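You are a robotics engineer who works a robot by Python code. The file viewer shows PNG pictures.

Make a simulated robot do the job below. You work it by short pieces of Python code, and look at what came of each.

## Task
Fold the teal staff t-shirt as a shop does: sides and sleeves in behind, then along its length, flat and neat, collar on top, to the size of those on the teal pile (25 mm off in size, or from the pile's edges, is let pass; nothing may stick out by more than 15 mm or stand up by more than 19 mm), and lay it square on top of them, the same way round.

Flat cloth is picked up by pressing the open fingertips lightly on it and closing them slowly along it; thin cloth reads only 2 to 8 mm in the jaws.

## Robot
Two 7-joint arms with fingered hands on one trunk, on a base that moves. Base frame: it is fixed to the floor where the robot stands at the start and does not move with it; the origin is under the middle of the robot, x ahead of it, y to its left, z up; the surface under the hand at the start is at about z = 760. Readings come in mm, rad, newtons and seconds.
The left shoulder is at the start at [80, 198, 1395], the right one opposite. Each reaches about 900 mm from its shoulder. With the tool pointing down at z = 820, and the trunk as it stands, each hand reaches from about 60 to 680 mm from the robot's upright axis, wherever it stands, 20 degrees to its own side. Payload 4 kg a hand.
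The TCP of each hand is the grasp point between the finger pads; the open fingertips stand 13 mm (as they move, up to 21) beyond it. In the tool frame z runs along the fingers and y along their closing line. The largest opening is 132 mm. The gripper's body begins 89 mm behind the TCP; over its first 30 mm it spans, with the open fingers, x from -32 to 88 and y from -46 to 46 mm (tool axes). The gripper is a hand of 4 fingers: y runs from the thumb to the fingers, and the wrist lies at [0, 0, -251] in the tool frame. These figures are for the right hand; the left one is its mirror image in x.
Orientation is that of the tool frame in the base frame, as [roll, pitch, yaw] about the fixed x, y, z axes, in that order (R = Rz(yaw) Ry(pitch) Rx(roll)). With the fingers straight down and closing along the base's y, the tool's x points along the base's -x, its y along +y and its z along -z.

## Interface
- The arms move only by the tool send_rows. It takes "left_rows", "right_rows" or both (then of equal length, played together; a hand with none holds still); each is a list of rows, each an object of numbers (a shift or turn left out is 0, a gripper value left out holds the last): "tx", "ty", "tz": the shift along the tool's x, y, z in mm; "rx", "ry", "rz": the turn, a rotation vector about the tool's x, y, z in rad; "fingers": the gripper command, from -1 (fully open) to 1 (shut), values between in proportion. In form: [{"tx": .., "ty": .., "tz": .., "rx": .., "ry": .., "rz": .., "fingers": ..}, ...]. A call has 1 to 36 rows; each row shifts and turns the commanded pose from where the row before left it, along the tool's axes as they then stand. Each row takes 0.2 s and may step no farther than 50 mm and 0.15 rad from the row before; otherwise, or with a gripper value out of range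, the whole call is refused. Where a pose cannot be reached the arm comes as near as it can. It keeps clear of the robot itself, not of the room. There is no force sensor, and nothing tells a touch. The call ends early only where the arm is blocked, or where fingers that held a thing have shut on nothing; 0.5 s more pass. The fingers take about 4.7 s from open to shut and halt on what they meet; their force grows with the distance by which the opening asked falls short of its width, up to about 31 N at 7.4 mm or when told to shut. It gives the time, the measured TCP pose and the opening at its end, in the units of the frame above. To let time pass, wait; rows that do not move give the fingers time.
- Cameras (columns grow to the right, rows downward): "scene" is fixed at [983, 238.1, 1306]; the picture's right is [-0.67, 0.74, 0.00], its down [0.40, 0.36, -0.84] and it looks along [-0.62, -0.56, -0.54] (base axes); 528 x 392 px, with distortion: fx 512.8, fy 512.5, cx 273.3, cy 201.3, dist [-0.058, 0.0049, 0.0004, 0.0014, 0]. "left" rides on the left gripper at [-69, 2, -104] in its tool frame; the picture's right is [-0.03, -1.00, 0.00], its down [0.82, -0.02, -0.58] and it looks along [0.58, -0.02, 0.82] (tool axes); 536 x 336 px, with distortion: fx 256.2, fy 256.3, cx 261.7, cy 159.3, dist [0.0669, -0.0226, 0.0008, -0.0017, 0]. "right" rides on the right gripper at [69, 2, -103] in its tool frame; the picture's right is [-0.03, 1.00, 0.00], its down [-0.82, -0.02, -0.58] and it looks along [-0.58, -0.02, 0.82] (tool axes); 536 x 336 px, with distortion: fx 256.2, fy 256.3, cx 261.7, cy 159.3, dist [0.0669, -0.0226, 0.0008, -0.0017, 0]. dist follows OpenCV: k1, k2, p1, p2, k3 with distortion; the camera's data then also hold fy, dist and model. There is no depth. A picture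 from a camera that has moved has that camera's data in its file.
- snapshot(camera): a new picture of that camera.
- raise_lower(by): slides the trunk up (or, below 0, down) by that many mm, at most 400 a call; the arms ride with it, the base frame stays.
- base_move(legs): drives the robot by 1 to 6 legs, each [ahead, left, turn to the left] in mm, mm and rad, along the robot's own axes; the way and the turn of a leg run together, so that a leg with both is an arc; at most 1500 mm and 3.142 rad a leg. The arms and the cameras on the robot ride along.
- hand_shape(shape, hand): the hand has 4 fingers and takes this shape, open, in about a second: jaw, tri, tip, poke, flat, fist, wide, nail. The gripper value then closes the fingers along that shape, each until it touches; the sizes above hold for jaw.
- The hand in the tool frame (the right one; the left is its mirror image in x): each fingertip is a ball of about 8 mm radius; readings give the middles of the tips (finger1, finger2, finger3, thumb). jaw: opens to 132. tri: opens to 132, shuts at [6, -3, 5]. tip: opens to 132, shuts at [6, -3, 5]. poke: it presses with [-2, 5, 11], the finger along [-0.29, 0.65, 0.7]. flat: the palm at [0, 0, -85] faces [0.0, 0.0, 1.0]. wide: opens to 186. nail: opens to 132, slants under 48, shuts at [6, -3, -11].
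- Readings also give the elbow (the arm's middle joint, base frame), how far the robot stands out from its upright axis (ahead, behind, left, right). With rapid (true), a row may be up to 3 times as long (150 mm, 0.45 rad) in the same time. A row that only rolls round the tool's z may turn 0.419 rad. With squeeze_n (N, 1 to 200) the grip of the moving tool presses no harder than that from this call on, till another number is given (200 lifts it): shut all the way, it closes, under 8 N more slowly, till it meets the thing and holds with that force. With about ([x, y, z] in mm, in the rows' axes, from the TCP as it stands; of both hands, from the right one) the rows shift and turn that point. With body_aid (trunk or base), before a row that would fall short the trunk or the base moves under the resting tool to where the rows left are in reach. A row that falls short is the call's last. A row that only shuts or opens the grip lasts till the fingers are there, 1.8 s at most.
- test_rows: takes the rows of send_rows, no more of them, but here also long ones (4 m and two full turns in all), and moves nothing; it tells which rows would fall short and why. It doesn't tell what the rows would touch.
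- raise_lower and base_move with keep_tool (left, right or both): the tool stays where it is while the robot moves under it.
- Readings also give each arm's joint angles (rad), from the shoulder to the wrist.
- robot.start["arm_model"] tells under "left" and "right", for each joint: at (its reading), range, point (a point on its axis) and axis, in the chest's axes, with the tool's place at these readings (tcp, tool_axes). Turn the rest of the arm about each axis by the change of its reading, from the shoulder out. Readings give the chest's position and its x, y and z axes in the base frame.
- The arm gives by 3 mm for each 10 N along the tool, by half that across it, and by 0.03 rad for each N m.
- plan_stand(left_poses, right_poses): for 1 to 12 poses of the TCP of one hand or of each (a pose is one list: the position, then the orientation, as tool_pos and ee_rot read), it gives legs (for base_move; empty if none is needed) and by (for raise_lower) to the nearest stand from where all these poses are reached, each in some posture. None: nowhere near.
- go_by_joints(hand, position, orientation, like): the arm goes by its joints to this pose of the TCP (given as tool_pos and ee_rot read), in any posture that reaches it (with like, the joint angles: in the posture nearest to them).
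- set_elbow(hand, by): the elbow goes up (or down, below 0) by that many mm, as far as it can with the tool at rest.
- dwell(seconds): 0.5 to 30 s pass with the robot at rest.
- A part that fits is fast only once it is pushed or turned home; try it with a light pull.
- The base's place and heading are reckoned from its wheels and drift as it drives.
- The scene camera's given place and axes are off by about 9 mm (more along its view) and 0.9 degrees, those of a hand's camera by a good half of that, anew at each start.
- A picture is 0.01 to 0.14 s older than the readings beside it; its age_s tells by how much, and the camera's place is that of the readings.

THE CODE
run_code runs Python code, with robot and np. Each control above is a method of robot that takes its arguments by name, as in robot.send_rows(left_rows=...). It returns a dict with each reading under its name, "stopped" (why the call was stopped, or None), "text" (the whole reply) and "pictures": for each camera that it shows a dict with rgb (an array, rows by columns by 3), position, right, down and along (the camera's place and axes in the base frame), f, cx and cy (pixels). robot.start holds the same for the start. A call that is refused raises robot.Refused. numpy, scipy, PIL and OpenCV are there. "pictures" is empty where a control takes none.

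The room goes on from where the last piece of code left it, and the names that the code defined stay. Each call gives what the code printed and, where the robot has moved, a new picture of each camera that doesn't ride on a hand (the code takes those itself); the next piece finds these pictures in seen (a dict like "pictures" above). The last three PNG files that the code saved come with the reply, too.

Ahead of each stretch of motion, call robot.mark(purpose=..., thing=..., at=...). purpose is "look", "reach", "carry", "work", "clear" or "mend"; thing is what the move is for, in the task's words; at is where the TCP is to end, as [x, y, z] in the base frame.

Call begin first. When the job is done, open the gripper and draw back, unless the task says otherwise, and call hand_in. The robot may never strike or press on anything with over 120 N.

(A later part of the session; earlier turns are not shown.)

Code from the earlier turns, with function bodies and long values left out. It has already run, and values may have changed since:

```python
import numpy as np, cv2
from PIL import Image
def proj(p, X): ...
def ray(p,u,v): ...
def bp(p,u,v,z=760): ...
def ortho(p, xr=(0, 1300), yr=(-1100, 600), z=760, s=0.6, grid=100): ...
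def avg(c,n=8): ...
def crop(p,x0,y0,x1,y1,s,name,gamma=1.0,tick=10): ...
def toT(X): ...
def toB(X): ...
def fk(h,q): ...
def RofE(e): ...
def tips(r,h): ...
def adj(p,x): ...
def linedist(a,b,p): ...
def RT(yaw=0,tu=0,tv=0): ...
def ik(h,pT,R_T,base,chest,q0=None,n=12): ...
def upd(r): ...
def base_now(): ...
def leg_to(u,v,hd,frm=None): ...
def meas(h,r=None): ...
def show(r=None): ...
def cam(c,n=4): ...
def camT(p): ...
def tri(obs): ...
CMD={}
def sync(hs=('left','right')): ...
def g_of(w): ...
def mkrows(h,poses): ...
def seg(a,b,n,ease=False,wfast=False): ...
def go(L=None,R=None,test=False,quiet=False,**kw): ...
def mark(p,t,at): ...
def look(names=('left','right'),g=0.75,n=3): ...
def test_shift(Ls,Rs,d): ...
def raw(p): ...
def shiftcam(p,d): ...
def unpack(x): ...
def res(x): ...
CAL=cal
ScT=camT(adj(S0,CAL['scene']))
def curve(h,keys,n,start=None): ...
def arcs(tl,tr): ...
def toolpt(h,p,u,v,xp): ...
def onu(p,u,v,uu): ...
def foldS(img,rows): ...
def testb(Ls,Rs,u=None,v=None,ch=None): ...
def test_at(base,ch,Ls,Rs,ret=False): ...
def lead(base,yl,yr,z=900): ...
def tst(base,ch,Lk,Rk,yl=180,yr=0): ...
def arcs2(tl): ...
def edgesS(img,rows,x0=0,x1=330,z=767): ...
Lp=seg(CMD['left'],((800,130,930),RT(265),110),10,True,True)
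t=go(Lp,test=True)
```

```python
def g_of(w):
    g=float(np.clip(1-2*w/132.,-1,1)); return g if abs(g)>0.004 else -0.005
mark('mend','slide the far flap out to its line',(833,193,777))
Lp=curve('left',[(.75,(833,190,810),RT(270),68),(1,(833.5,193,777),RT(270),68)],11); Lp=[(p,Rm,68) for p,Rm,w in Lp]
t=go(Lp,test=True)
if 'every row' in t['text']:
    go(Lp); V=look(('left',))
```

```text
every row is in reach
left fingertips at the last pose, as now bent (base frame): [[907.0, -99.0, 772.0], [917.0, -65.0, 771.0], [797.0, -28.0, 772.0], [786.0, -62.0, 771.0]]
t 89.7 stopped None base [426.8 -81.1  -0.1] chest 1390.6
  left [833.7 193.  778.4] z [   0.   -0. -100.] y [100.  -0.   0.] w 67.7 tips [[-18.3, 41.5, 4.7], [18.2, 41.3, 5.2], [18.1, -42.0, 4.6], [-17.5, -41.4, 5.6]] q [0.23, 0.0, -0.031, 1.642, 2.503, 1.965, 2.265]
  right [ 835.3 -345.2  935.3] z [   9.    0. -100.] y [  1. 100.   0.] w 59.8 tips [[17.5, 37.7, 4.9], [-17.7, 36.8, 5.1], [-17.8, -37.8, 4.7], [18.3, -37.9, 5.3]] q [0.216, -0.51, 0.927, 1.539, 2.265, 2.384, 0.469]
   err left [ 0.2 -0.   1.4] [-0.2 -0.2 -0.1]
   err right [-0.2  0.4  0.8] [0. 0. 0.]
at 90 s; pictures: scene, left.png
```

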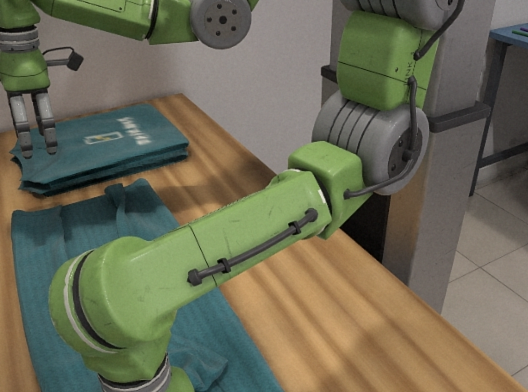

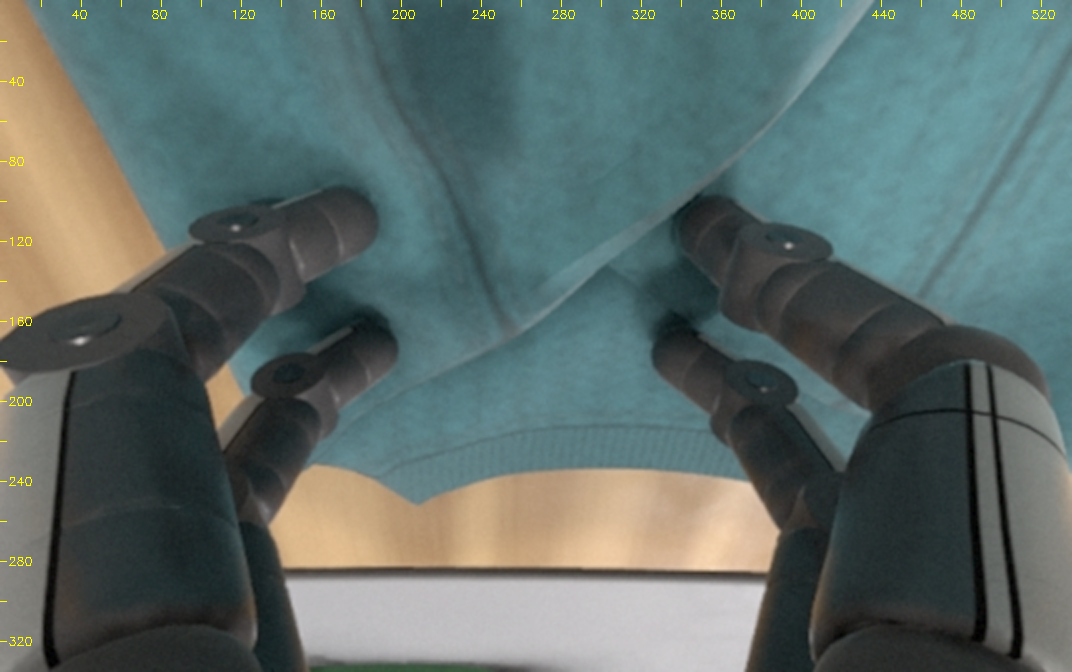

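```python
l0=V['left']; print('before: fold',bp(l0,15,1,773),bp(l0,82,125,773),bp(l0,122,200,773),'seam',bp(l0,256,166,768),'neck',bp(l0,208,251,764))
Lp=seg(CMD['left'],((842.5,193,777),RT(270),86),5); Lp+=Lp[-1:]
go(Lp); V=look(('left',),n=1)
```

```text
before: fold [922.8 134.5 773. ] [918.7 182.7 773. ] [914.6 230.4 773. ] seam [838.5 208.2 768. ] neck [873.3 290.  764. ]
t 91.4 stopped None base [426.8 -81.   -0.1] chest 1390.5
  left [841.9 193.5 778.2] z [   1.   -0. -100.] y [100.  -0.   1.] w 90.4 tips [[-18.7, 55.3, 5.3], [18.2, 54.8, 4.4], [18.0, -49.9, 4.5], [-17.2, -54.3, 4.2]] q [0.227, 0.024, -0.033, 1.618, 2.506, 1.957, 2.274]
  right [ 835.3 -345.2  935.2] z [   9.    0. -100.] y [  1. 100.   0.] w 59.8 tips [[17.5, 37.7, 4.9], [-17.7, 36.8, 5.1], [-17.8, -37.8, 4.7], [18.3, -37.9, 5.3]] q [0.216, -0.51, 0.927, 1.538, 2.265, 2.384, 0.469]
   err left [-0.6  0.5  1.2] [-0.2 -0.3 -0.1]
   err right [-0.2  0.4  0.7] [0. 0. 0.]
at 91 s; pictures: scene, left.png
```

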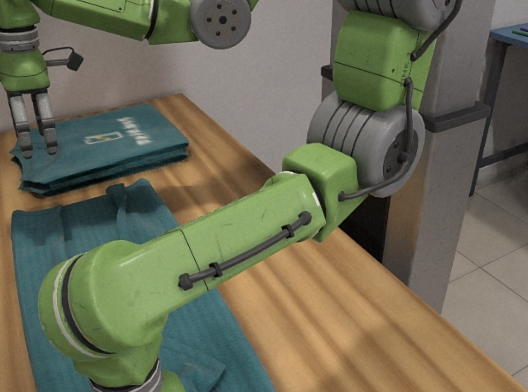

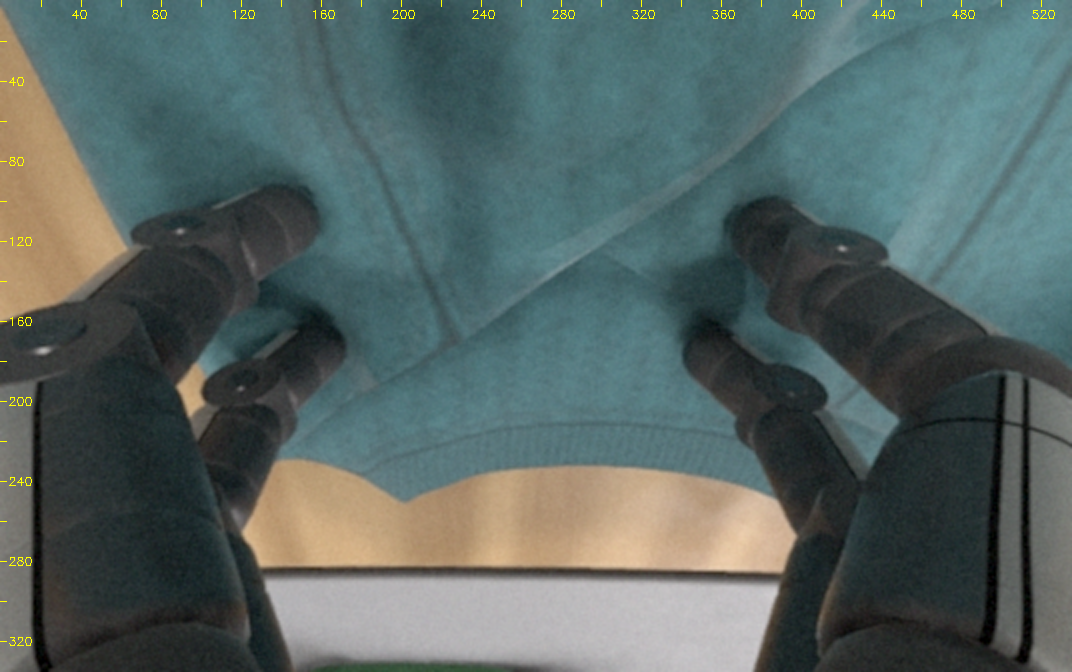

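```python
l1=V['left']; print('fold',bp(l1,1,5,773),bp(l1,62,122,773),bp(l1,103,198,773),'seam',bp(l1,228,171,768),'neck',bp(l1,201,250,764))
print('near seam before',bp(l0,459,148,765),bp(l0,535,30,765),'after',bp(l1,465,142,765),bp(l1,535,33,765))
print('rib before',bp(l0,190,238,764),'after',bp(l1,182,236,764))
Sa=avg('scene',3)
for o in edgesS(Sa,[317,347,362,377,390]): print(o)
```

```text
fold [936.6 136.6 773. ] [935.2 182.1 773. ] [932.8 229.6 773. ] seam [862.4 212.5 768. ] neck [886.6 289.3 764. ]
near seam before [733.  195.8 765. ] [729.1 140.8 765. ] after [740.5 192.6 765. ] [737.3 142.4 765. ]
rib before [884.5 275.4 764. ] after [898.  273.8 764. ]
(317, [array([ 933., -124.]), array([750., -21.])], [array([ 909., -111.]), array([666.,  27.])])
(347, [array([934., -62.]), array([778.,  26.])], [array([670.,  88.])])
(362, [array([934., -33.])], [array([672., 115.])])
(377, [array([934.,  -6.]), array([774.,  83.])], [array([675., 140.])])
(390, [array([934.,  17.]), array([774., 106.])], [array([677., 161.])])
at 91 s; pictures: none, as the robot has not moved
```

```python
Lp=[((842.5,193,777),RT(270,0.7),90)]; Lp+=seg(Lp[0],((845,193,777),RT(270,0.6),122),7); Lp+=Lp[-1:]
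go(Lp); V=look(('left',),n=1); l2=V['left']
Sa=avg('scene',3)
for o in edgesS(Sa,[317,347,362,377,390]): print(o)
```

```text
t 94.7 stopped None base [426.8 -81.   -0.1] chest 1390.5
  left [844.6 193.1 778. ] z [   1.    0. -100.] y [100.  -0.   1.] w 125.1 tips [[-17.3, 69.6, 6.0], [17.9, 70.3, 6.7], [18.8, -69.2, 5.0], [-19.2, -69.7, 4.8]] q [0.218, 0.028, -0.033, 1.613, 2.505, 1.948, 2.285]
  right [ 835.3 -345.2  935.3] z [   9.    0. -100.] y [  1. 100.   0.] w 59.8 tips [[17.5, 37.7, 4.9], [-17.7, 36.8, 5.1], [-17.8, -37.8, 4.7], [18.3, -37.9, 5.3]] q [0.216, -0.51, 0.927, 1.539, 2.265, 2.384, 0.469]
   err left [-0.4  0.1  1. ] [ 0.2  0.1 -0.1]
   err right [-0.3  0.4  0.8] [0. 0. 0.]
(317, [array([ 935., -125.]), array([755., -24.])], [array([ 912., -112.]), array([672.,  24.])])
(347, [array([937., -63.]), array([783.,  23.])], [array([678.,  83.])])
(362, [array([937., -34.])], [array([886.,  -6.]), array([682., 109.])])
(377, [array([936.,  -7.])], [array([687., 134.])])
(390, [array([935.,  16.]), array([778., 104.])], [array([691., 153.])])
at 96 s; pictures: scene, left.png
```

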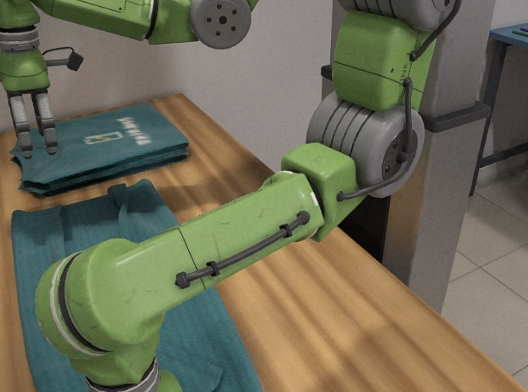

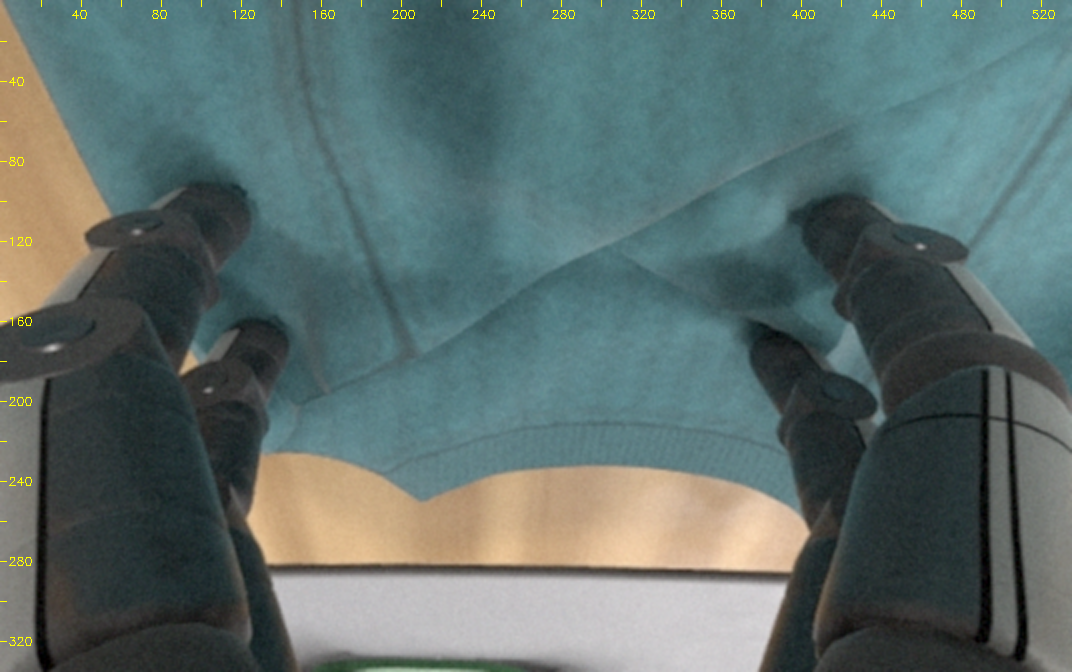

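```python
print('fold',bp(l2,3,1,773),bp(l2,55,110,773),'seam',bp(l2,208,177,768),'neck',bp(l2,212,249,764),'near seam',bp(l2,484,124,765),bp(l2,535,52,765))
mark('clear','collar end of the teal t-shirt',(815,110,930))
Lp=curve('left',[(.3,(843,190,815),RT(270),122),(1,(812,105,925),RT(268),122)],7)
go(Lp); La=avg('left',6); l=camT(adj(La,CAL['left'])); crop(La,0,0,536,336,2,'a.png',0.8,20)
Image.fromarray(ortho(l,(620,1000),(-20,400),767,2.2,50)).save('b.png')
Sa=avg('scene',3)
for o in edgesS(Sa,list(range(212,392,15))+[390]): print(o)
```

```text
fold [939.  134.8 773. ] [939.8 176.  773. ] seam [877.5 217.2 768. ] neck [882.4 289.3 764. ] near seam [739.9 181.8 765. ] [736.7 148.9 765. ]
t 98.5 stopped None base [426.8 -81.1  -0.1] chest 1390.5
  left [811.  104.8 924.9] z [   0.   -0. -100.] y [100.  -3.   0.] w 121.7 tips [[-17.6, 68.7, 4.6], [18.5, 69.3, 6.1], [18.8, -69.2, 5.0], [-18.9, -69.1, 5.6]] q [-0.038, -0.239, 0.38, 1.915, 1.868, 2.84, 1.871]
  right [ 835.5 -345.4  935.1] z [   9.    0. -100.] y [  1. 100.   0.] w 59.8 tips [[17.5, 37.7, 4.9], [-17.7, 36.8, 5.1], [-17.8, -37.8, 4.7], [18.3, -37.9, 5.3]] q [0.216, -0.51, 0.927, 1.539, 2.265, 2.384, 0.468]
   err left [-1.  -0.2 -0.1] [-0.1 -0.   0.1]
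   err right [-0.1  0.3  0.6] [0. 0. 0.]
(212, [array([ 910., -420.])], [array([ 650., -267.])])
(227, [array([ 920., -370.]), array([ 676., -228.])], [array([ 652., -214.])])
(242, [array([ 923., -321.])], [array([ 655., -166.])])
(257, [array([ 926., -276.])], [array([ 659., -122.])])
(272, [array([ 929., -234.])], [array([662., -81.])])
(287, [array([ 931., -195.])], [array([665., -43.])])
(302, [array([ 933., -159.])], [array([668.,  -8.])])
(317, [array([ 935., -125.])], [array([671.,  25.])])
(332, [array([936., -93.])], [array([674.,  55.])])
(347, [array([937., -63.])], [array([677.,  84.])])
(362, [array([937., -34.])], [array([681., 110.])])
(377, [array([937.,  -7.])], [array([685., 134.])])
(390, [array([936.,  16.])], [array([689., 154.])])
at 98 s; pictures: scene, a.png, b.png
```

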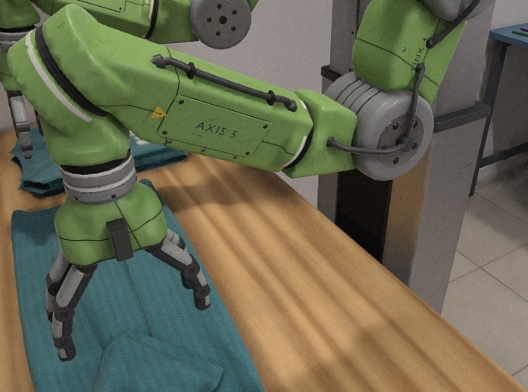

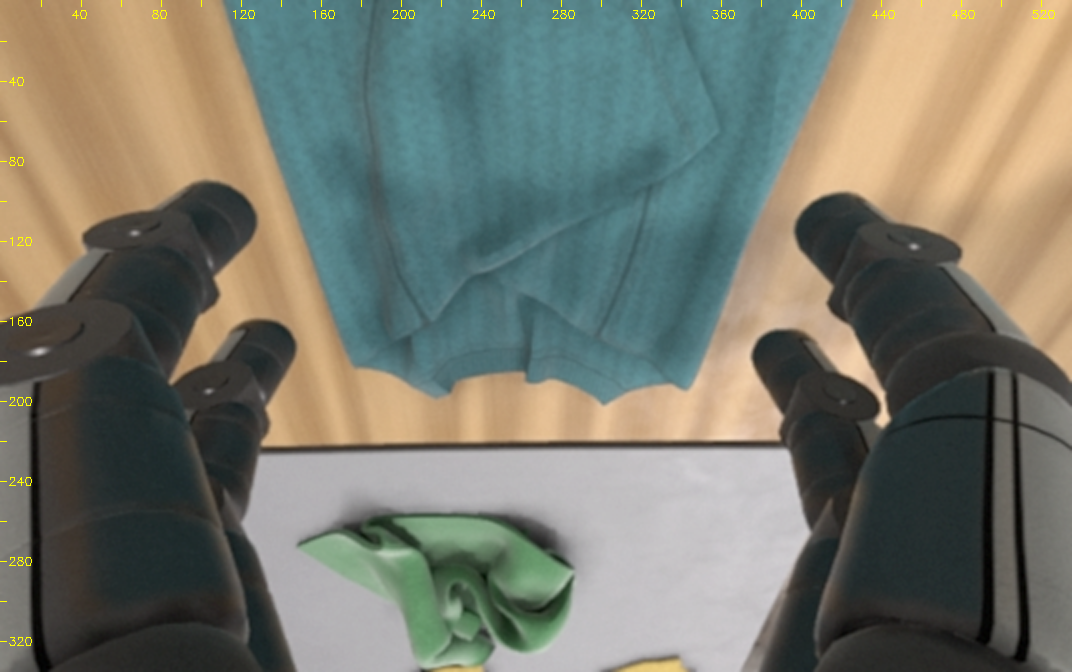

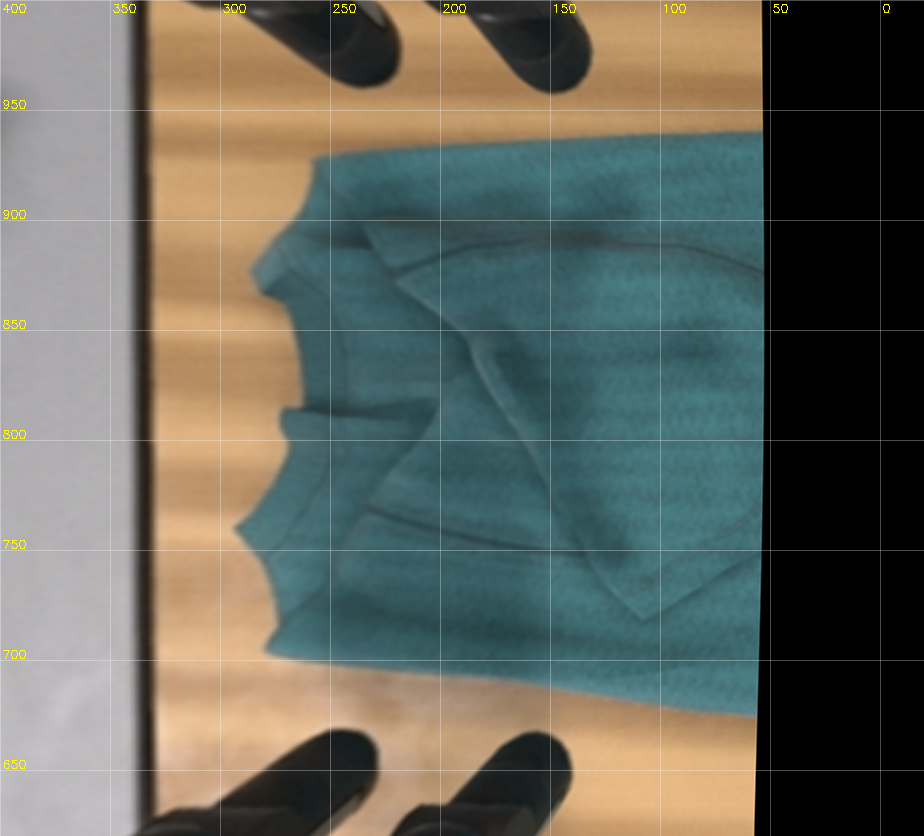

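```python
mark('mend','draw the pleats out of the collar end',(665,192,782))
Lp=curve('left',[(.75,(700,192,815),RT(178,-13),88),(1,(698,192,781.7),RT(172,-15),88)],14); Lp=[(p,Rm,88) for p,Rm,w in Lp]
Lq=seg(Lp[-1],((667,192,781.7),RT(181,-15),88),8)
t=go(Lp+Lq,test=True)
if 'every row' in t['text']:
    go(Lp); V=look(('left',),n=2)
```

```text
every row is in reach
left fingertips at the last pose, as now bent (base frame): [[656.0, -77.0, 781.0], [689.0, -86.0, 771.0], [728.0, 46.0, 772.0], [693.0, 56.0, 781.0]]
t 101.8 stopped None base [426.8 -81.1  -0.1] chest 1390.6
  left [697.5 191.5 783.8] z [-26.   0. -97.] y [-13. -99.   3.] w 86.0 tips [[-17.9, 50.9, 4.4], [18.1, 51.2, 6.1], [17.7, -51.8, 4.9], [-19.9, -52.1, 6.0]] q [0.279, -0.375, 0.312, 1.627, 2.234, 2.285, 0.314]
  right [ 835.1 -345.6  935.2] z [   9.    0. -100.] y [  1. 100.   0.] w 59.8 tips [[17.5, 37.7, 4.9], [-17.7, 36.8, 5.1], [-17.8, -37.8, 4.7], [18.3, -37.9, 5.3]] q [0.216, -0.508, 0.925, 1.538, 2.267, 2.384, 0.469]
   err left [-0.5 -0.5  2.1] [ 0.2 -0.1  0.2]
   err right [-0.5  0.   0.7] [0. 0. 0.]
at 102 s; pictures: scene, left.png
```

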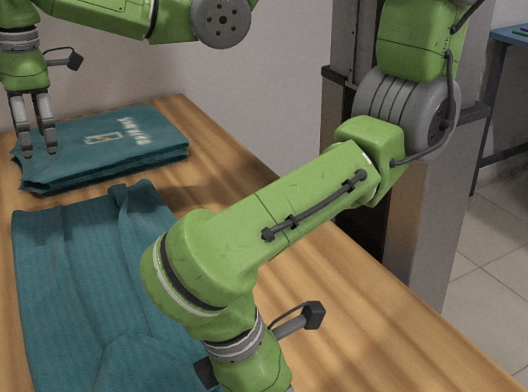

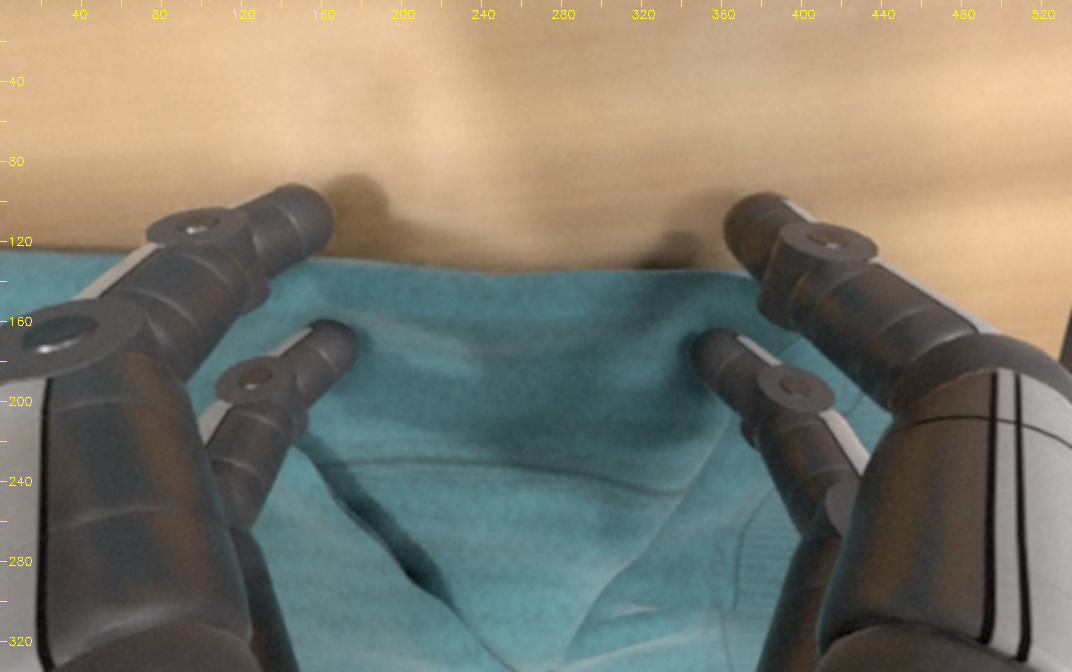

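```python
Lq=seg((CMD['left'][0]+[0,0,0.7],CMD['left'][1],88),((665,192,782.4),RT(181,-15),88),8)
Lq+=curve('left',[(.3,(666,192,805),RT(181,-14),96),(1,(735,185,900),RT(182,-5),110)],7,Lq[-1])
t=go(Lq,test=True)
if 'every row' in t['text']:
    go(Lq); La=avg('left',6); l=camT(adj(La,CAL['left'])); crop(La,0,0,536,336,2,'a.png',0.8,20)
    Image.fromarray(ortho(l,(620,1000),(-20,400),767,2.2,50)).save('b.png')
    Sa=avg('scene',3)
    for o in edgesS(Sa,list(range(212,392,15))+[390]): print(o)
```

```text
every row is in reach
left fingertips at the last pose, as now bent (base frame): [[724.0, -87.0, 896.0], [759.0, -97.0, 892.0], [786.0, 3.0, 893.0], [750.0, 13.0, 896.0]]
t 105.3 stopped None base [426.8 -81.1  -0.1] chest 1390.5
  left [734.1 184.7 900.6] z [  -9.    0. -100.] y [   3. -100.   -1.] w 109.5 tips [[-17.9, 61.6, 6.4], [17.6, 61.9, 5.3], [18.4, -63.9, 5.2], [-19.4, -62.5, 5.7]] q [0.26, -0.546, 0.62, 1.841, 1.995, 2.663, 0.216]
  right [ 835.8 -345.2  935.1] z [   9.    0. -100.] y [  1. 100.   0.] w 59.8 tips [[17.5, 37.7, 4.9], [-17.7, 36.8, 5.1], [-17.8, -37.8, 4.7], [18.3, -37.9, 5.3]] q [0.216, -0.508, 0.927, 1.538, 2.265, 2.384, 0.469]
   err left [-0.9 -0.3  0.6] [ 0.2  0.1 -0. ]
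   err right [0.2 0.5 0.6] [0. 0. 0.]
(212, [], [array([ 657., -271.])])
(227, [array([ 921., -371.])], [])
(242, [array([ 925., -322.])], [])
(257, [array([ 926., -276.])], [array([ 691., -141.])])
(272, [array([ 928., -234.])], [])
(287, [array([ 929., -194.])], [])
(302, [array([ 930., -157.])], [])
(317, [array([ 931., -123.])], [array([658.,  32.])])
(332, [array([931., -90.])], [array([660.,  63.])])
(347, [array([931., -60.])], [array([660.,  93.])])
(362, [array([931., -31.])], [])
(377, [array([931.,  -4.])], [])
(390, [array([929.,  19.])], [])
at 105 s; pictures: scene, a.png, b.png
```

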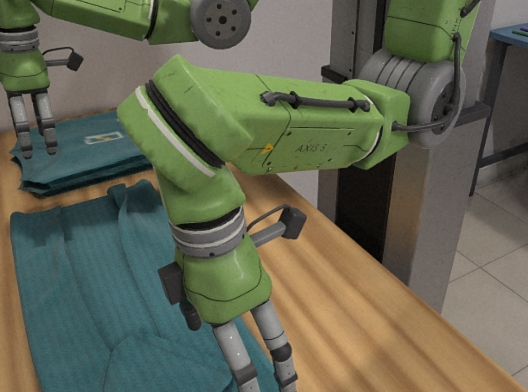

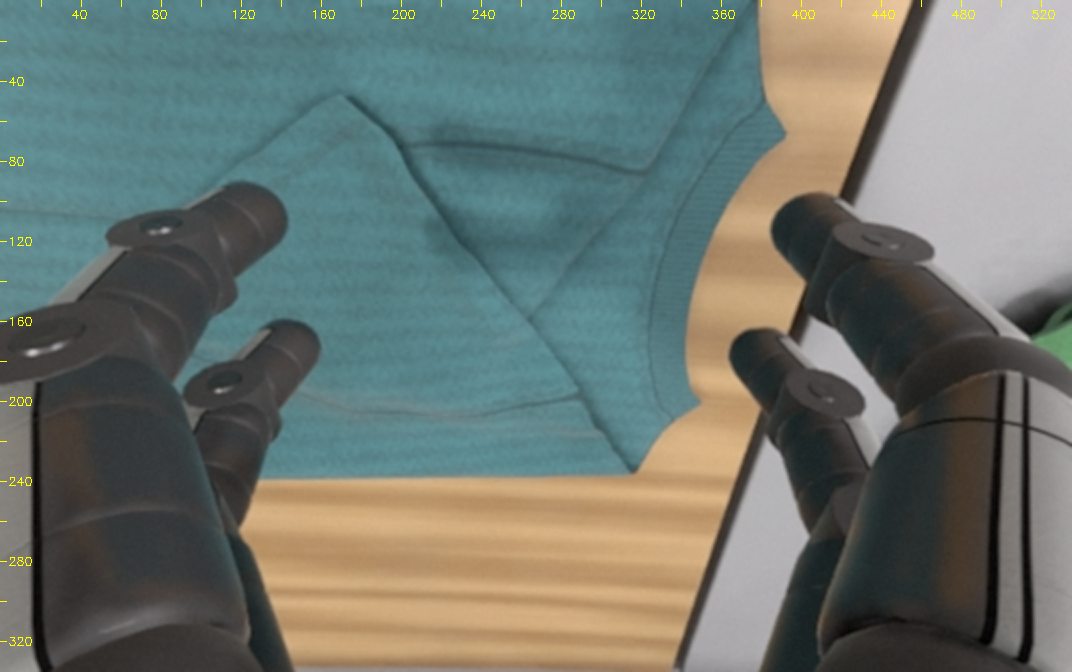

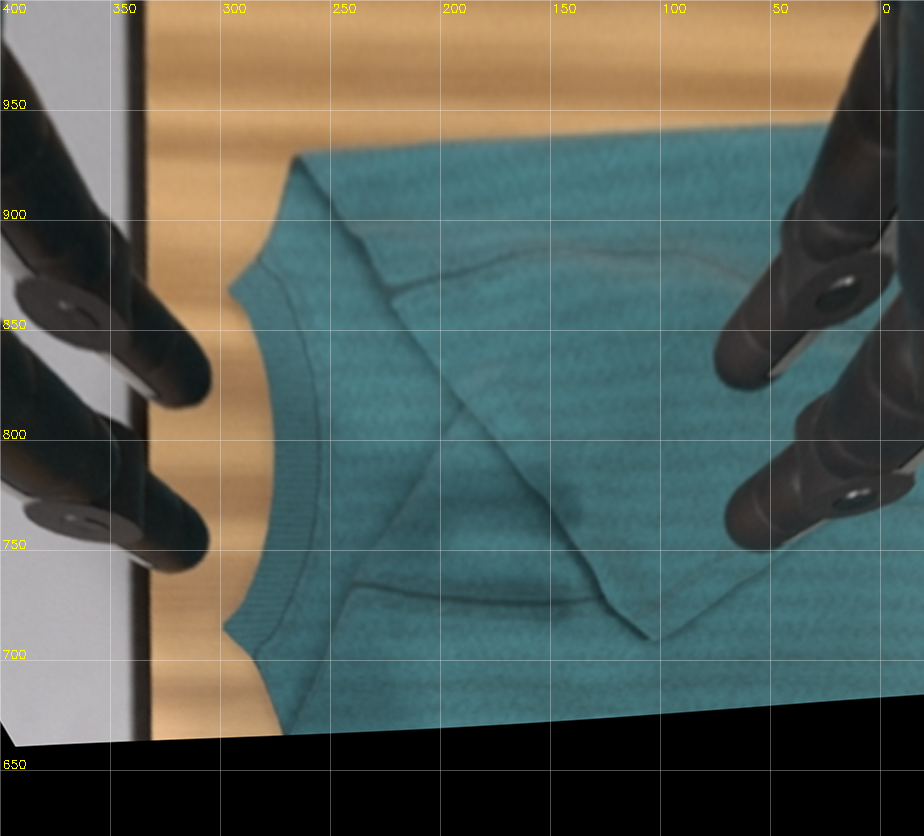

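```python
def T2(base,ch,Ls,Rs,pre=True,tag=''):
    a,b=lead(base,180,0) if pre else ([],[])
    o=test_at(base,ch,a+Ls,b+Rs,True); print(tag,base,ch,o)
P_=lambda p,y,tu=0,tv=0:(p,RT(y,tu,tv),44)
for base in [(410,-370,0),(390,-380,0)]:
  for ch in (1390,1425):
    for tl in (10,20):
      T2(base,ch,[P_((692,-362,830),180),P_((692,-362,776),180),P_((692,-342,776),180),P_((694,-300,880),180,tl/2),P_((696,-245,978),180,tl)],
               [P_((880,-366,830),0),P_((880,-366,776),0),P_((880,-346,776),0),P_((882,-300,880),0),P_((884,-245,978),0)],tag=f'start {tl}')
print()
for base in [(410,-20,0),(425,-15,0)]:
  for ch in (1390,1330):
    for tr in [(0,0),(10,0),(15,-10),(20,0)]:
      T2(base,ch,[P_((696,105,978),180,20),P_((697,160,880),180,10,-10),P_((698,205,800),180,0,-20)],
               [P_((884,105,978),0),P_((885,160,880),0,*tr),P_((886,205,800),0,*tr),P_((886,270,800),0,*tr)],tag=f'end {tr}')
```

```text
start 10 (410, -370, 0) 1390 ['left hand would fall short: row 3 (row 3: the arm would meet the other arm; short by 32.0 mm and 0.0 rad; another posture of the arm reaches the last ']
start 20 (410, -370, 0) 1390 ['left hand would fall short: row 3 (row 3: the arm would meet the other arm; short by 32.0 mm and 0.0 rad; another posture of the arm reaches the last ']
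start 10 (410, -370, 0) 1425 ['every row is in reach']
start 20 (410, -370, 0) 1425 ['every row is in reach']
start 10 (390, -380, 0) 1390 ['left hand would fall short: row 3 (row 3: the arm would meet the other arm; short by 30.0 mm and 0.0 rad; another posture of the arm reaches the last ']
start 20 (390, -380, 0) 1390 ['left hand would fall short: row 3 (row 3: the arm would meet the other arm; short by 30.0 mm and 0.0 rad; another posture of the arm reaches the last ']
start 10 (390, -380, 0) 1425 ['every row is in reach']
start 20 (390, -380, 0) 1425 ['every row is in reach']

Traceback (most recent call last):
  File "code65", line 15, in <module>
    T2(base,ch,[P_((696,105,978),180,20),P_((697,160,880),180,10,-10),P_((698,205,800),180,0,-20)],
    ~~^^^^^^^^^^^^^^^^^^^^^^^^^^^^^^^^^^^^^^^^^^^^^^^^^^^^^^^^^^^^^^^^^^^^^^^^^^^^^^^^^^^^^^^^^^^^^
  File "code65", line 4, in T2
    o=test_at(base,ch,a+Ls,b+Rs,True); print(tag,base,ch,o)
  File "code45", line 9, in test_at
    t=robot.test_rows(**a)['text']; o=[l[:150] for l in t.split('\n') if 'fingertips' not in l]
      ~~~~~~~~~~~~~~~^^^^^
Refused: give rows for one hand, or as many for the one as for the other
at 105 s; pictures: scene
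```

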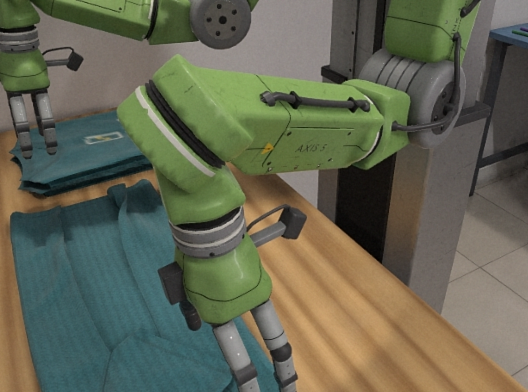

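```python
for base in [(410,-400,0),(410,-420,0),(410,-440,0)]:
  for ch in (1390,):
      T2(base,ch,[P_((692,-362,830),180),P_((692,-362,776),180),P_((692,-342,776),180),P_((694,-300,880),180,5),P_((696,-245,978),180,10)],
               [P_((880,-366,830),0),P_((880,-366,776),0),P_((880,-346,776),0),P_((882,-300,880),0),P_((884,-245,978),0)],tag=f'start')
print()
for base in [(410,-20,0),(410,-60,0)]:
  for ch in (1390,1330):
    for tr in [(0,0),(10,0),(15,-10),(20,0)]:
      T2(base,ch,[P_((696,105,978),180,10),P_((697,160,880),180,5,-10),P_((698,205,800),180,0,-20),P_((698,235,800),180,0,-20)],
               [P_((884,105,978),0),P_((885,160,880),0,*tr),P_((886,205,800),0,*tr),P_((886,235,800),0,*tr)],tag=f'end {tr}')
```

```text
start (410, -400, 0) 1390 ['every row is in reach']
start (410, -420, 0) 1390 ['every row is in reach']
start (410, -440, 0) 1390 ['every row is in reach']

end (0, 0) (410, -20, 0) 1390 ["left hand would fall short: row 4 (row 4: the arm would meet the robot's body; short by 88.0 mm and 0.192 rad; another posture of the arm reaches the ", 'right hand would fall short: row 4, 5 (row 4: the arm is stretched; short by 31.0 mm and 0.0 rad; the last pose is in reach with the trunk moved by -1']
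end (10, 0) (410, -20, 0) 1390 ["left hand would fall short: row 4 (row 4: the arm would meet the robot's body; short by 88.0 mm and 0.192 rad; another posture of the arm reaches the ", 'right hand would fall short: row 5 (row 5: the arm is stretched; short by 31.0 mm and 0.0 rad; the last pose is in reach with the trunk moved by -50.0']
end (15, -10) (410, -20, 0) 1390 ["left hand would fall short: row 4 (row 4: the arm would meet the robot's body; short by 88.0 mm and 0.192 rad; another posture of the arm reaches the ", 'right hand would fall short: row 4, 5 (row 4: the arm is stretched; short by 29.0 mm and 0.0 rad; the last pose is in reach with the trunk moved by -3']
end (20, 0) (410, -20, 0) 1390 ["left hand would fall short: row 4 (row 4: the arm would meet the robot's body; short by 88.0 mm and 0.192 rad; another posture of the arm reaches the ", 'right hand would fall short: row 5 (row 5: the arm is stretched; short by 7.0 mm and 0.0 rad; the last pose is in reach with the trunk moved by -350.0']
end (0, 0) (410, -20, 0) 1330 ['right hand would fall short: row 5 (row 5: the arm is stretched; short by 21.0 mm and 0.0 rad; the last pose is in reach with the trunk moved by -50.0']
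end (10, 0) (410, -20, 0) 1330 ['every row is in reach']
end (15, -10) (410, -20, 0) 1330 ['right hand would fall short: row 5 (row 5: the arm is stretched; short by 21.0 mm and 0.0 rad; the last pose is in reach with the trunk moved by -250.']
end (20, 0) (410, -20, 0) 1330 ['every row is in reach']
end (0, 0) (410, -60, 0) 1390 ["left hand would fall short: row 3, 4, 5 (row 3: the arm would meet the robot's body; short by 42.0 mm and 0.07 rad; another posture of the arm reaches", 'right hand would fall short: row 4, 5 (row 4: the arm is stretched; short by 68.0 mm and 0.0 rad; the last pose is in reach with the trunk moved by -2']
end (10, 0) (410, -60, 0) 1390 ["left hand would fall short: row 3, 4, 5 (row 3: the arm would meet the robot's body; short by 42.0 mm and 0.07 rad; another posture of the arm reaches", 'right hand would fall short: row 4, 5 (row 4: the arm is stretched; short by 35.0 mm and 0.0 rad; the last pose is in reach with the trunk moved by -1']
end (15, -10) (410, -60, 0) 1390 ["left hand would fall short: row 3, 4, 5 (row 3: the arm would meet the robot's body; short by 42.0 mm and 0.07 rad; another posture of the arm reaches", 'right hand would fall short: row 4, 5 (row 4: the arm is stretched; short by 66.0 mm and 0.0 rad; the last pose is in reach with the trunk moved by -2']
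end (20, 0) (410, -60, 0) 1390 ["left hand would fall short: row 3, 4, 5 (row 3: the arm would meet the robot's body; short by 42.0 mm and 0.07 rad; another posture of the arm reaches", 'right hand would fall short: row 4, 5 (row 4: the arm is stretched; short by 15.0 mm and 0.0 rad; the last pose is in reach with the trunk moved by -3']
end (0, 0) (410, -60, 0) 1330 ["left hand would fall short: row 3 (row 3: the arm would meet the robot's body; short by 50.0 mm and 0.087 rad; another posture of the arm reaches the ", 'right hand would fall short: row 4, 5 (row 4: the arm is stretched; short by 32.0 mm and 0.0 rad; the last pose is in reach with the trunk moved by -1']
end (10, 0) (410, -60, 0) 1330 ["left hand would fall short: row 3 (row 3: the arm would meet the robot's body; short by 50.0 mm and 0.087 rad; another posture of the arm reaches the ", 'right hand would fall short: row 5 (row 5: the arm is stretched; short by 28.0 mm and 0.0 rad; the last pose is in reach with the trunk moved by -100.']
end (15, -10) (410, -60, 0) 1330 ["left hand would fall short: row 3 (row 3: the arm would meet the robot's body; short by 50.0 mm and 0.087 rad; another posture of the arm reaches the ", 'right hand would fall short: row 4, 5 (row 4: the arm is stretched; short by 32.0 mm and 0.0 rad; the last pose is in reach with the trunk moved by -1']
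end (20, 0) (410, -60, 0) 1330 ["left hand would fall short: row 3 (row 3: the arm would meet the robot's body; short by 50.0 mm and 0.087 rad; another posture of the arm reaches the ", 'right hand would fall short: row 5 (row 5: the arm is stretched; short by 6.0 mm and 0.0 rad; the last pose is in reach with the trunk moved by -250.0']
at 105 s; pictures: scene
```

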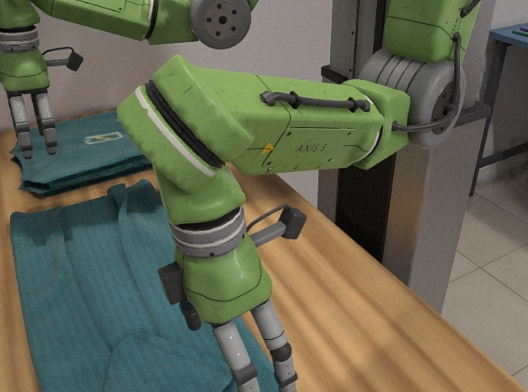

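```python
mark('reach','hem of the teal t-shirt',(692,-362,830))
upd(robot.base_move(legs=[leg_to(410,-402,0)])); show(); sync()
Lp=seg(CMD['left'],((692,-360,830),RT(180),50),11,True,True); Rp=seg(CMD['right'],((880,-366,830),RT(0),50),11,True,True)
t=go(Lp,Rp,test=True)
if 'every row' in t['text']:
    go(Lp,Rp); V=look(('left','right','scene'))
```

```text
t 107.7 stopped None base [ 405.2 -399.9    0.2] chest 1390.5
  left [ 716.8 -133.5  899.5] z [  -9.    0. -100.] y [   3. -100.   -1.] w 109.8 tips [[-17.9, 61.6, 6.4], [17.6, 61.9, 5.3], [18.4, -63.9, 5.2], [-19.4, -62.5, 5.7]] q [0.258, -0.545, 0.616, 1.843, 1.998, 2.66, 0.222]
  right [ 817.9 -663.   935.8] z [   9.    0. -100.] y [  1. 100.   0.] w 59.8 tips [[17.5, 37.7, 4.9], [-17.7, 36.8, 5.1], [-17.8, -37.8, 4.7], [18.3, -37.9, 5.3]] q [0.218, -0.508, 0.927, 1.538, 2.265, 2.384, 0.468]
every row is in reach
left fingertips at the last pose, as now bent (base frame): [[518.0, -605.0, 824.0], [552.0, -616.0, 824.0], [590.0, -497.0, 825.0], [554.0, -486.0, 824.0]]
right fingertips at the last pose, as now bent (base frame): [[725.0, -571.0, 826.0], [759.0, -583.0, 826.0], [737.0, -654.0, 825.0], [702.0, -644.0, 825.0]]
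t 110.5 stopped None base [ 405.2 -400.3    0.2] chest 1390.5
  left [ 691.4 -362.   830. ] z [  -0.    0. -100.] y [  -0. -100.   -0.] w 49.3 tips [[-17.7, 33.2, 5.5], [18.2, 32.5, 4.8], [17.7, -32.6, 5.7], [-18.9, -32.5, 5.8]] q [-0.661, -0.344, 0.185, 1.915, 2.37, 2.192, 1.461]
  right [ 879.7 -367.5  829.7] z [  -0.    0. -100.] y [  1. 100.   0.] w 49.0 tips [[17.3, 32.0, 5.1], [-18.1, 32.0, 4.3], [-18.3, -31.2, 5.2], [18.3, -33.2, 5.0]] q [-0.531, 0.173, 0.386, 1.065, 2.487, 1.988, 1.452]
   err left [-0.6 -2.   0. ] [ 0.   0.2 -0. ]
   err right [-0.3 -1.5 -0.3] [ 0.   0.1 -0.3]
at 111 s; pictures: scene, left.png, right.png, scene.png
```

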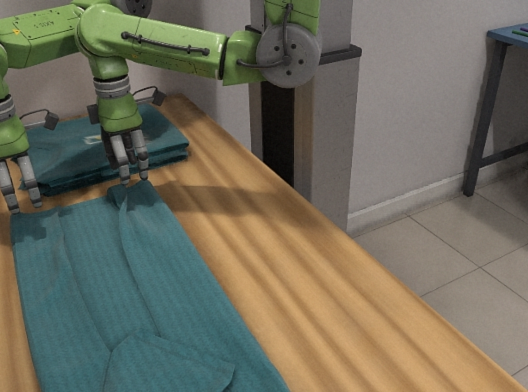

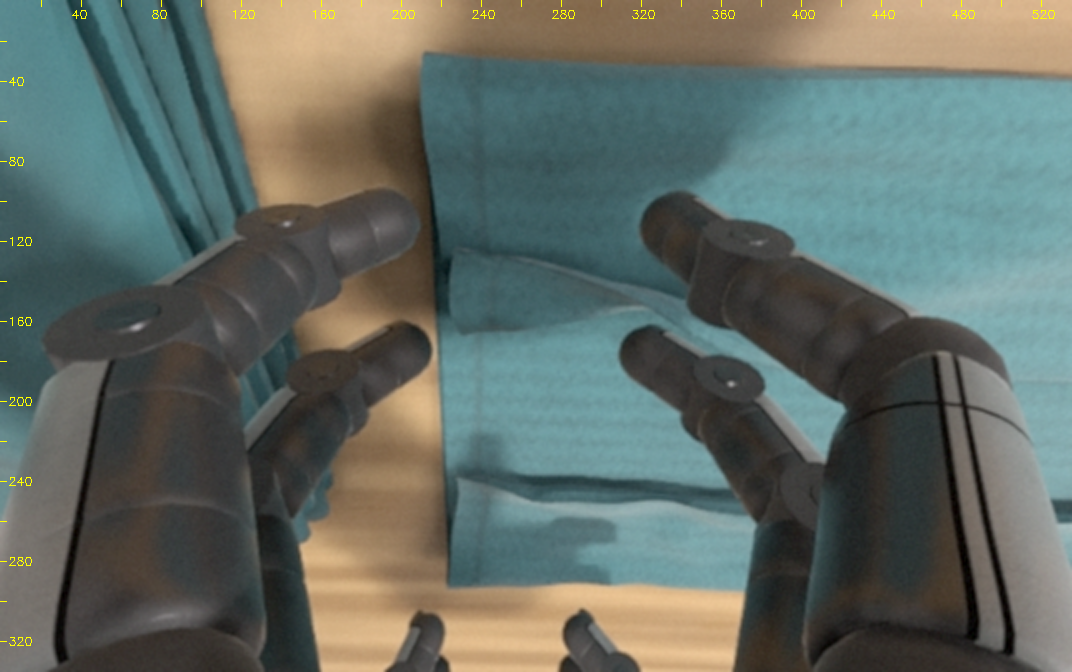

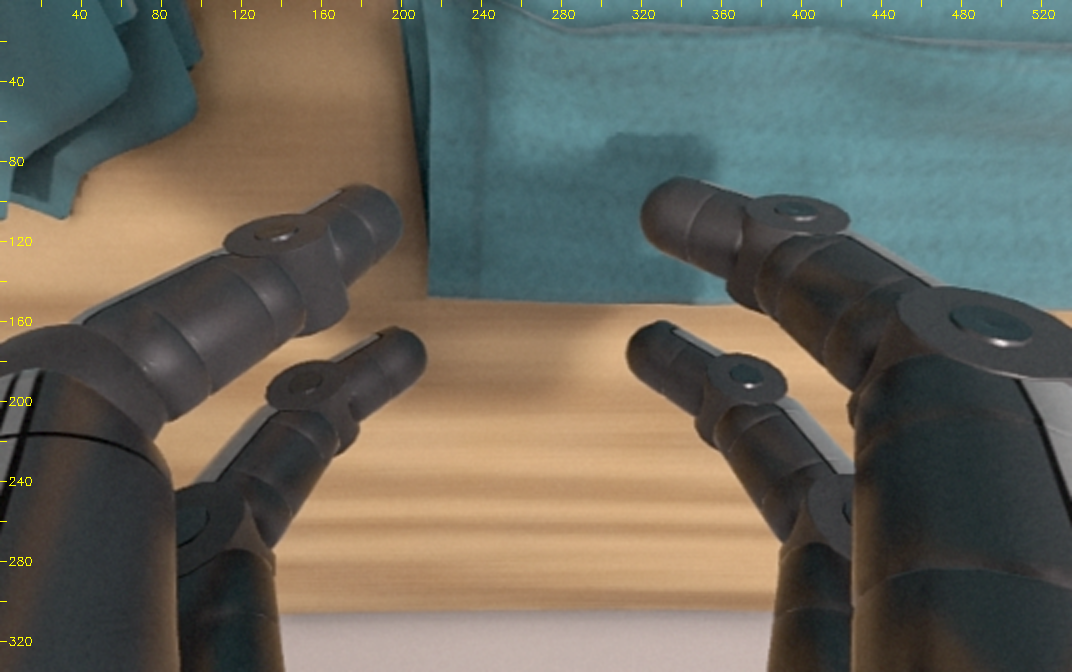

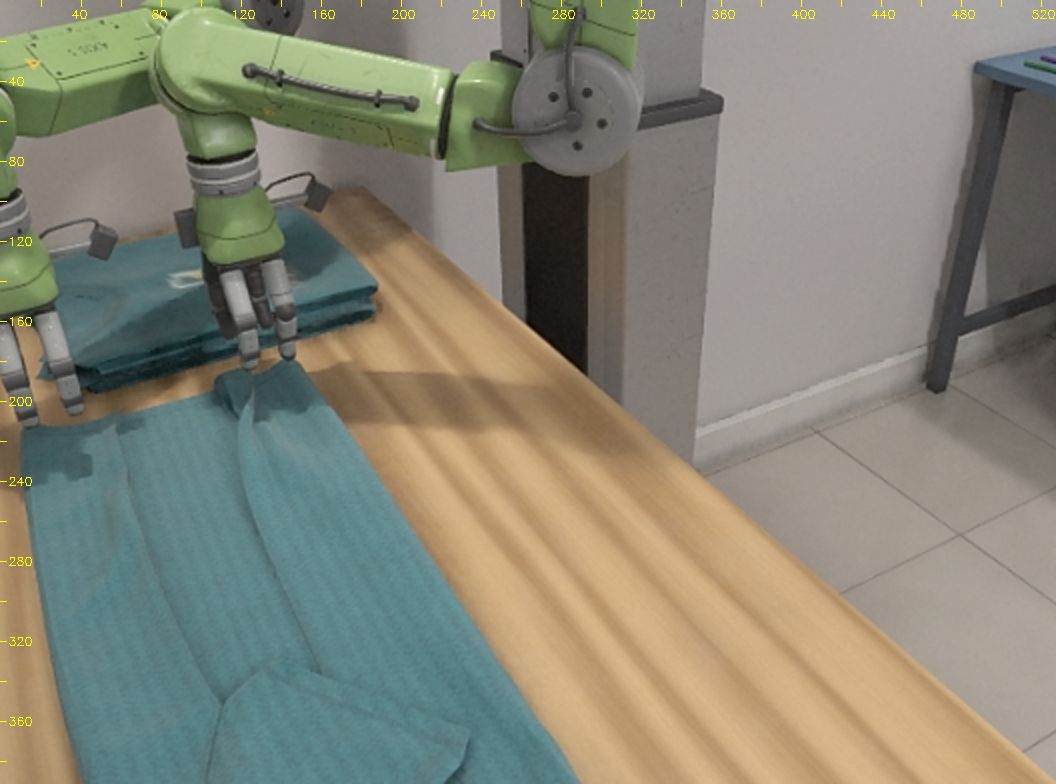

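```python
l=V['left']; r_=V['right']
print('L corner',bp(l,211,26,775),bp(l,300,32,770),bp(l,530,38,770),'hem',bp(l,217,150,763),bp(l,221,240,763),'far corner',bp(l,223,293,772),'flap',bp(l,227,124,778),bp(l,226,166,775))
print('R corner',bp(r_,212,147,772),bp(r_,340,151,772),bp(r_,530,154,772),'hem',bp(r_,200,1,763),bp(r_,209,90,763),'flap hem',bp(r_,214,60,768))
print(tri([(l,(211,26)),(ScT,(147,180))]),tri([(l,(223,293)),(r_,(212,147)),(ScT,(11,214))]))
Sa=avg('scene',4)
for o in edgesS(Sa,list(range(212,392,15))+[390]): print(o)
```

```text
L corner [ 646.5 -393.   775. ] [ 649.  -343.6  770. ] [ 651.  -214.1  770. ] hem [ 734.8 -398.9  763. ] [ 845.4 -403.1  763. ] far corner [ 929.9 -404.9  772. ] flap [ 704.  -387.6  778. ] [ 741.4 -390.8  775. ]
R corner [ 915.7 -404.   772. ] [ 921.6 -311.2  772. ] [ 927.7 -178.3  772. ] hem [ 827.9 -399.1  763. ] [ 876.9 -401.9  763. ] flap hem [ 856.9 -395.   768. ]
(array([ 651.2, -395.4,  769.9]), [4.1, 4.1]) (array([ 914.1, -402.4,  776.9]), [3.1, 1.4, 2.6])
(212, [], [array([ 650., -267.])])
(227, [array([ 922., -371.])], [array([ 651., -213.])])
(242, [], [array([ 653., -165.])])
(257, [array([ 926., -276.])], [array([ 654., -119.])])
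(272, [array([ 928., -234.])], [array([656., -78.])])
(287, [array([ 929., -194.])], [array([657., -39.])])
(302, [array([ 930., -157.])], [array([658.,  -2.])])
(317, [array([ 931., -123.])], [array([658.,  32.])])
(332, [array([931., -90.])], [array([660.,  63.])])
(347, [array([931., -60.])], [array([660.,  93.])])
(362, [array([931., -31.])], [array([661., 121.])])
(377, [array([931.,  -4.])], [array([661., 148.])])
(390, [array([929.,  19.])], [array([663., 169.])])
at 111 s; pictures: none, as the robot has not moved
```

```python
sync()
mark('reach','hem of the teal t-shirt',(688,-337,776))
go(seg(CMD['left'],((688,-355,775.5),RT(180),50),5,True),seg(CMD['right'],((879,-358,775.5),RT(0),50),5,True))
Lp=seg(CMD['left'],((688,-338,775.5),RT(180),24),6); Rp=seg(CMD['right'],((879,-341,775.5),RT(0),24),6)
Lp+=seg(Lp[-1],((688,-336,775.5),RT(180),0),4); Rp+=seg(Rp[-1],((879,-339,775.5),RT(0),0),4); Lp+=Lp[-1:]; Rp+=Rp[-1:]
go(Lp,Rp); V=look()
```

```text
t 112.0 stopped None base [ 405.2 -400.3    0.2] chest 1390.8
  left [ 689.8 -356.1  778.7] z [   1.   -0. -100.] y [  -0. -100.    0.] w 49.6 tips [[-17.7, 33.2, 5.5], [18.2, 32.5, 4.8], [17.7, -32.6, 5.7], [-18.9, -32.5, 5.8]] q [-0.651, -0.312, 0.089, 1.817, 2.51, 1.932, 1.593]
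  right [ 879.3 -358.3  778.4] z [   0.    1. -100.] y [ -0. 100.   1.] w 49.6 tips [[17.3, 32.0, 5.1], [-18.1, 32.0, 4.3], [-18.3, -32.7, 4.6], [18.3, -33.2, 5.0]] q [-0.548, 0.274, 0.239, 0.941, 2.606, 1.744, 1.576]
   err left [ 1.8 -1.1  3.2] [-0.1 -0.5 -0. ]
   err right [ 0.3 -0.3  2.9] [ 0.3 -0.2  0.2]
t 115.4 stopped None base [ 405.2 -400.3    0.2] chest 1390.5
  left [ 689.5 -336.6  777.3] z [   1.    0. -100.] y [  -0. -100.   -0.] w 13.3 tips [[-18.9, 8.2, 1.5], [18.0, 10.3, 1.5], [18.5, -9.2, 2.1], [-18.1, -8.8, 2.5]] q [-0.59, -0.346, 0.089, 1.84, 2.515, 1.923, 1.538]
  right [ 879.4 -339.9  776.5] z [   0.    1. -100.] y [ -1. 100.   1.] w 15.6 tips [[17.3, 8.1, 2.1], [-17.8, 9.4, 1.9], [-17.6, -9.3, 1.7], [17.9, -8.2, 1.4]] q [-0.581, 0.325, 0.213, 0.897, 2.62, 1.716, 1.621]
   err left [ 1.5 -0.6  1.8] [ 0.1 -0.3 -0. ]
   err right [ 0.4 -0.9  1. ] [ 0.3 -0.1  0.3]
at 115 s; pictures: scene, left.png, right.png
```

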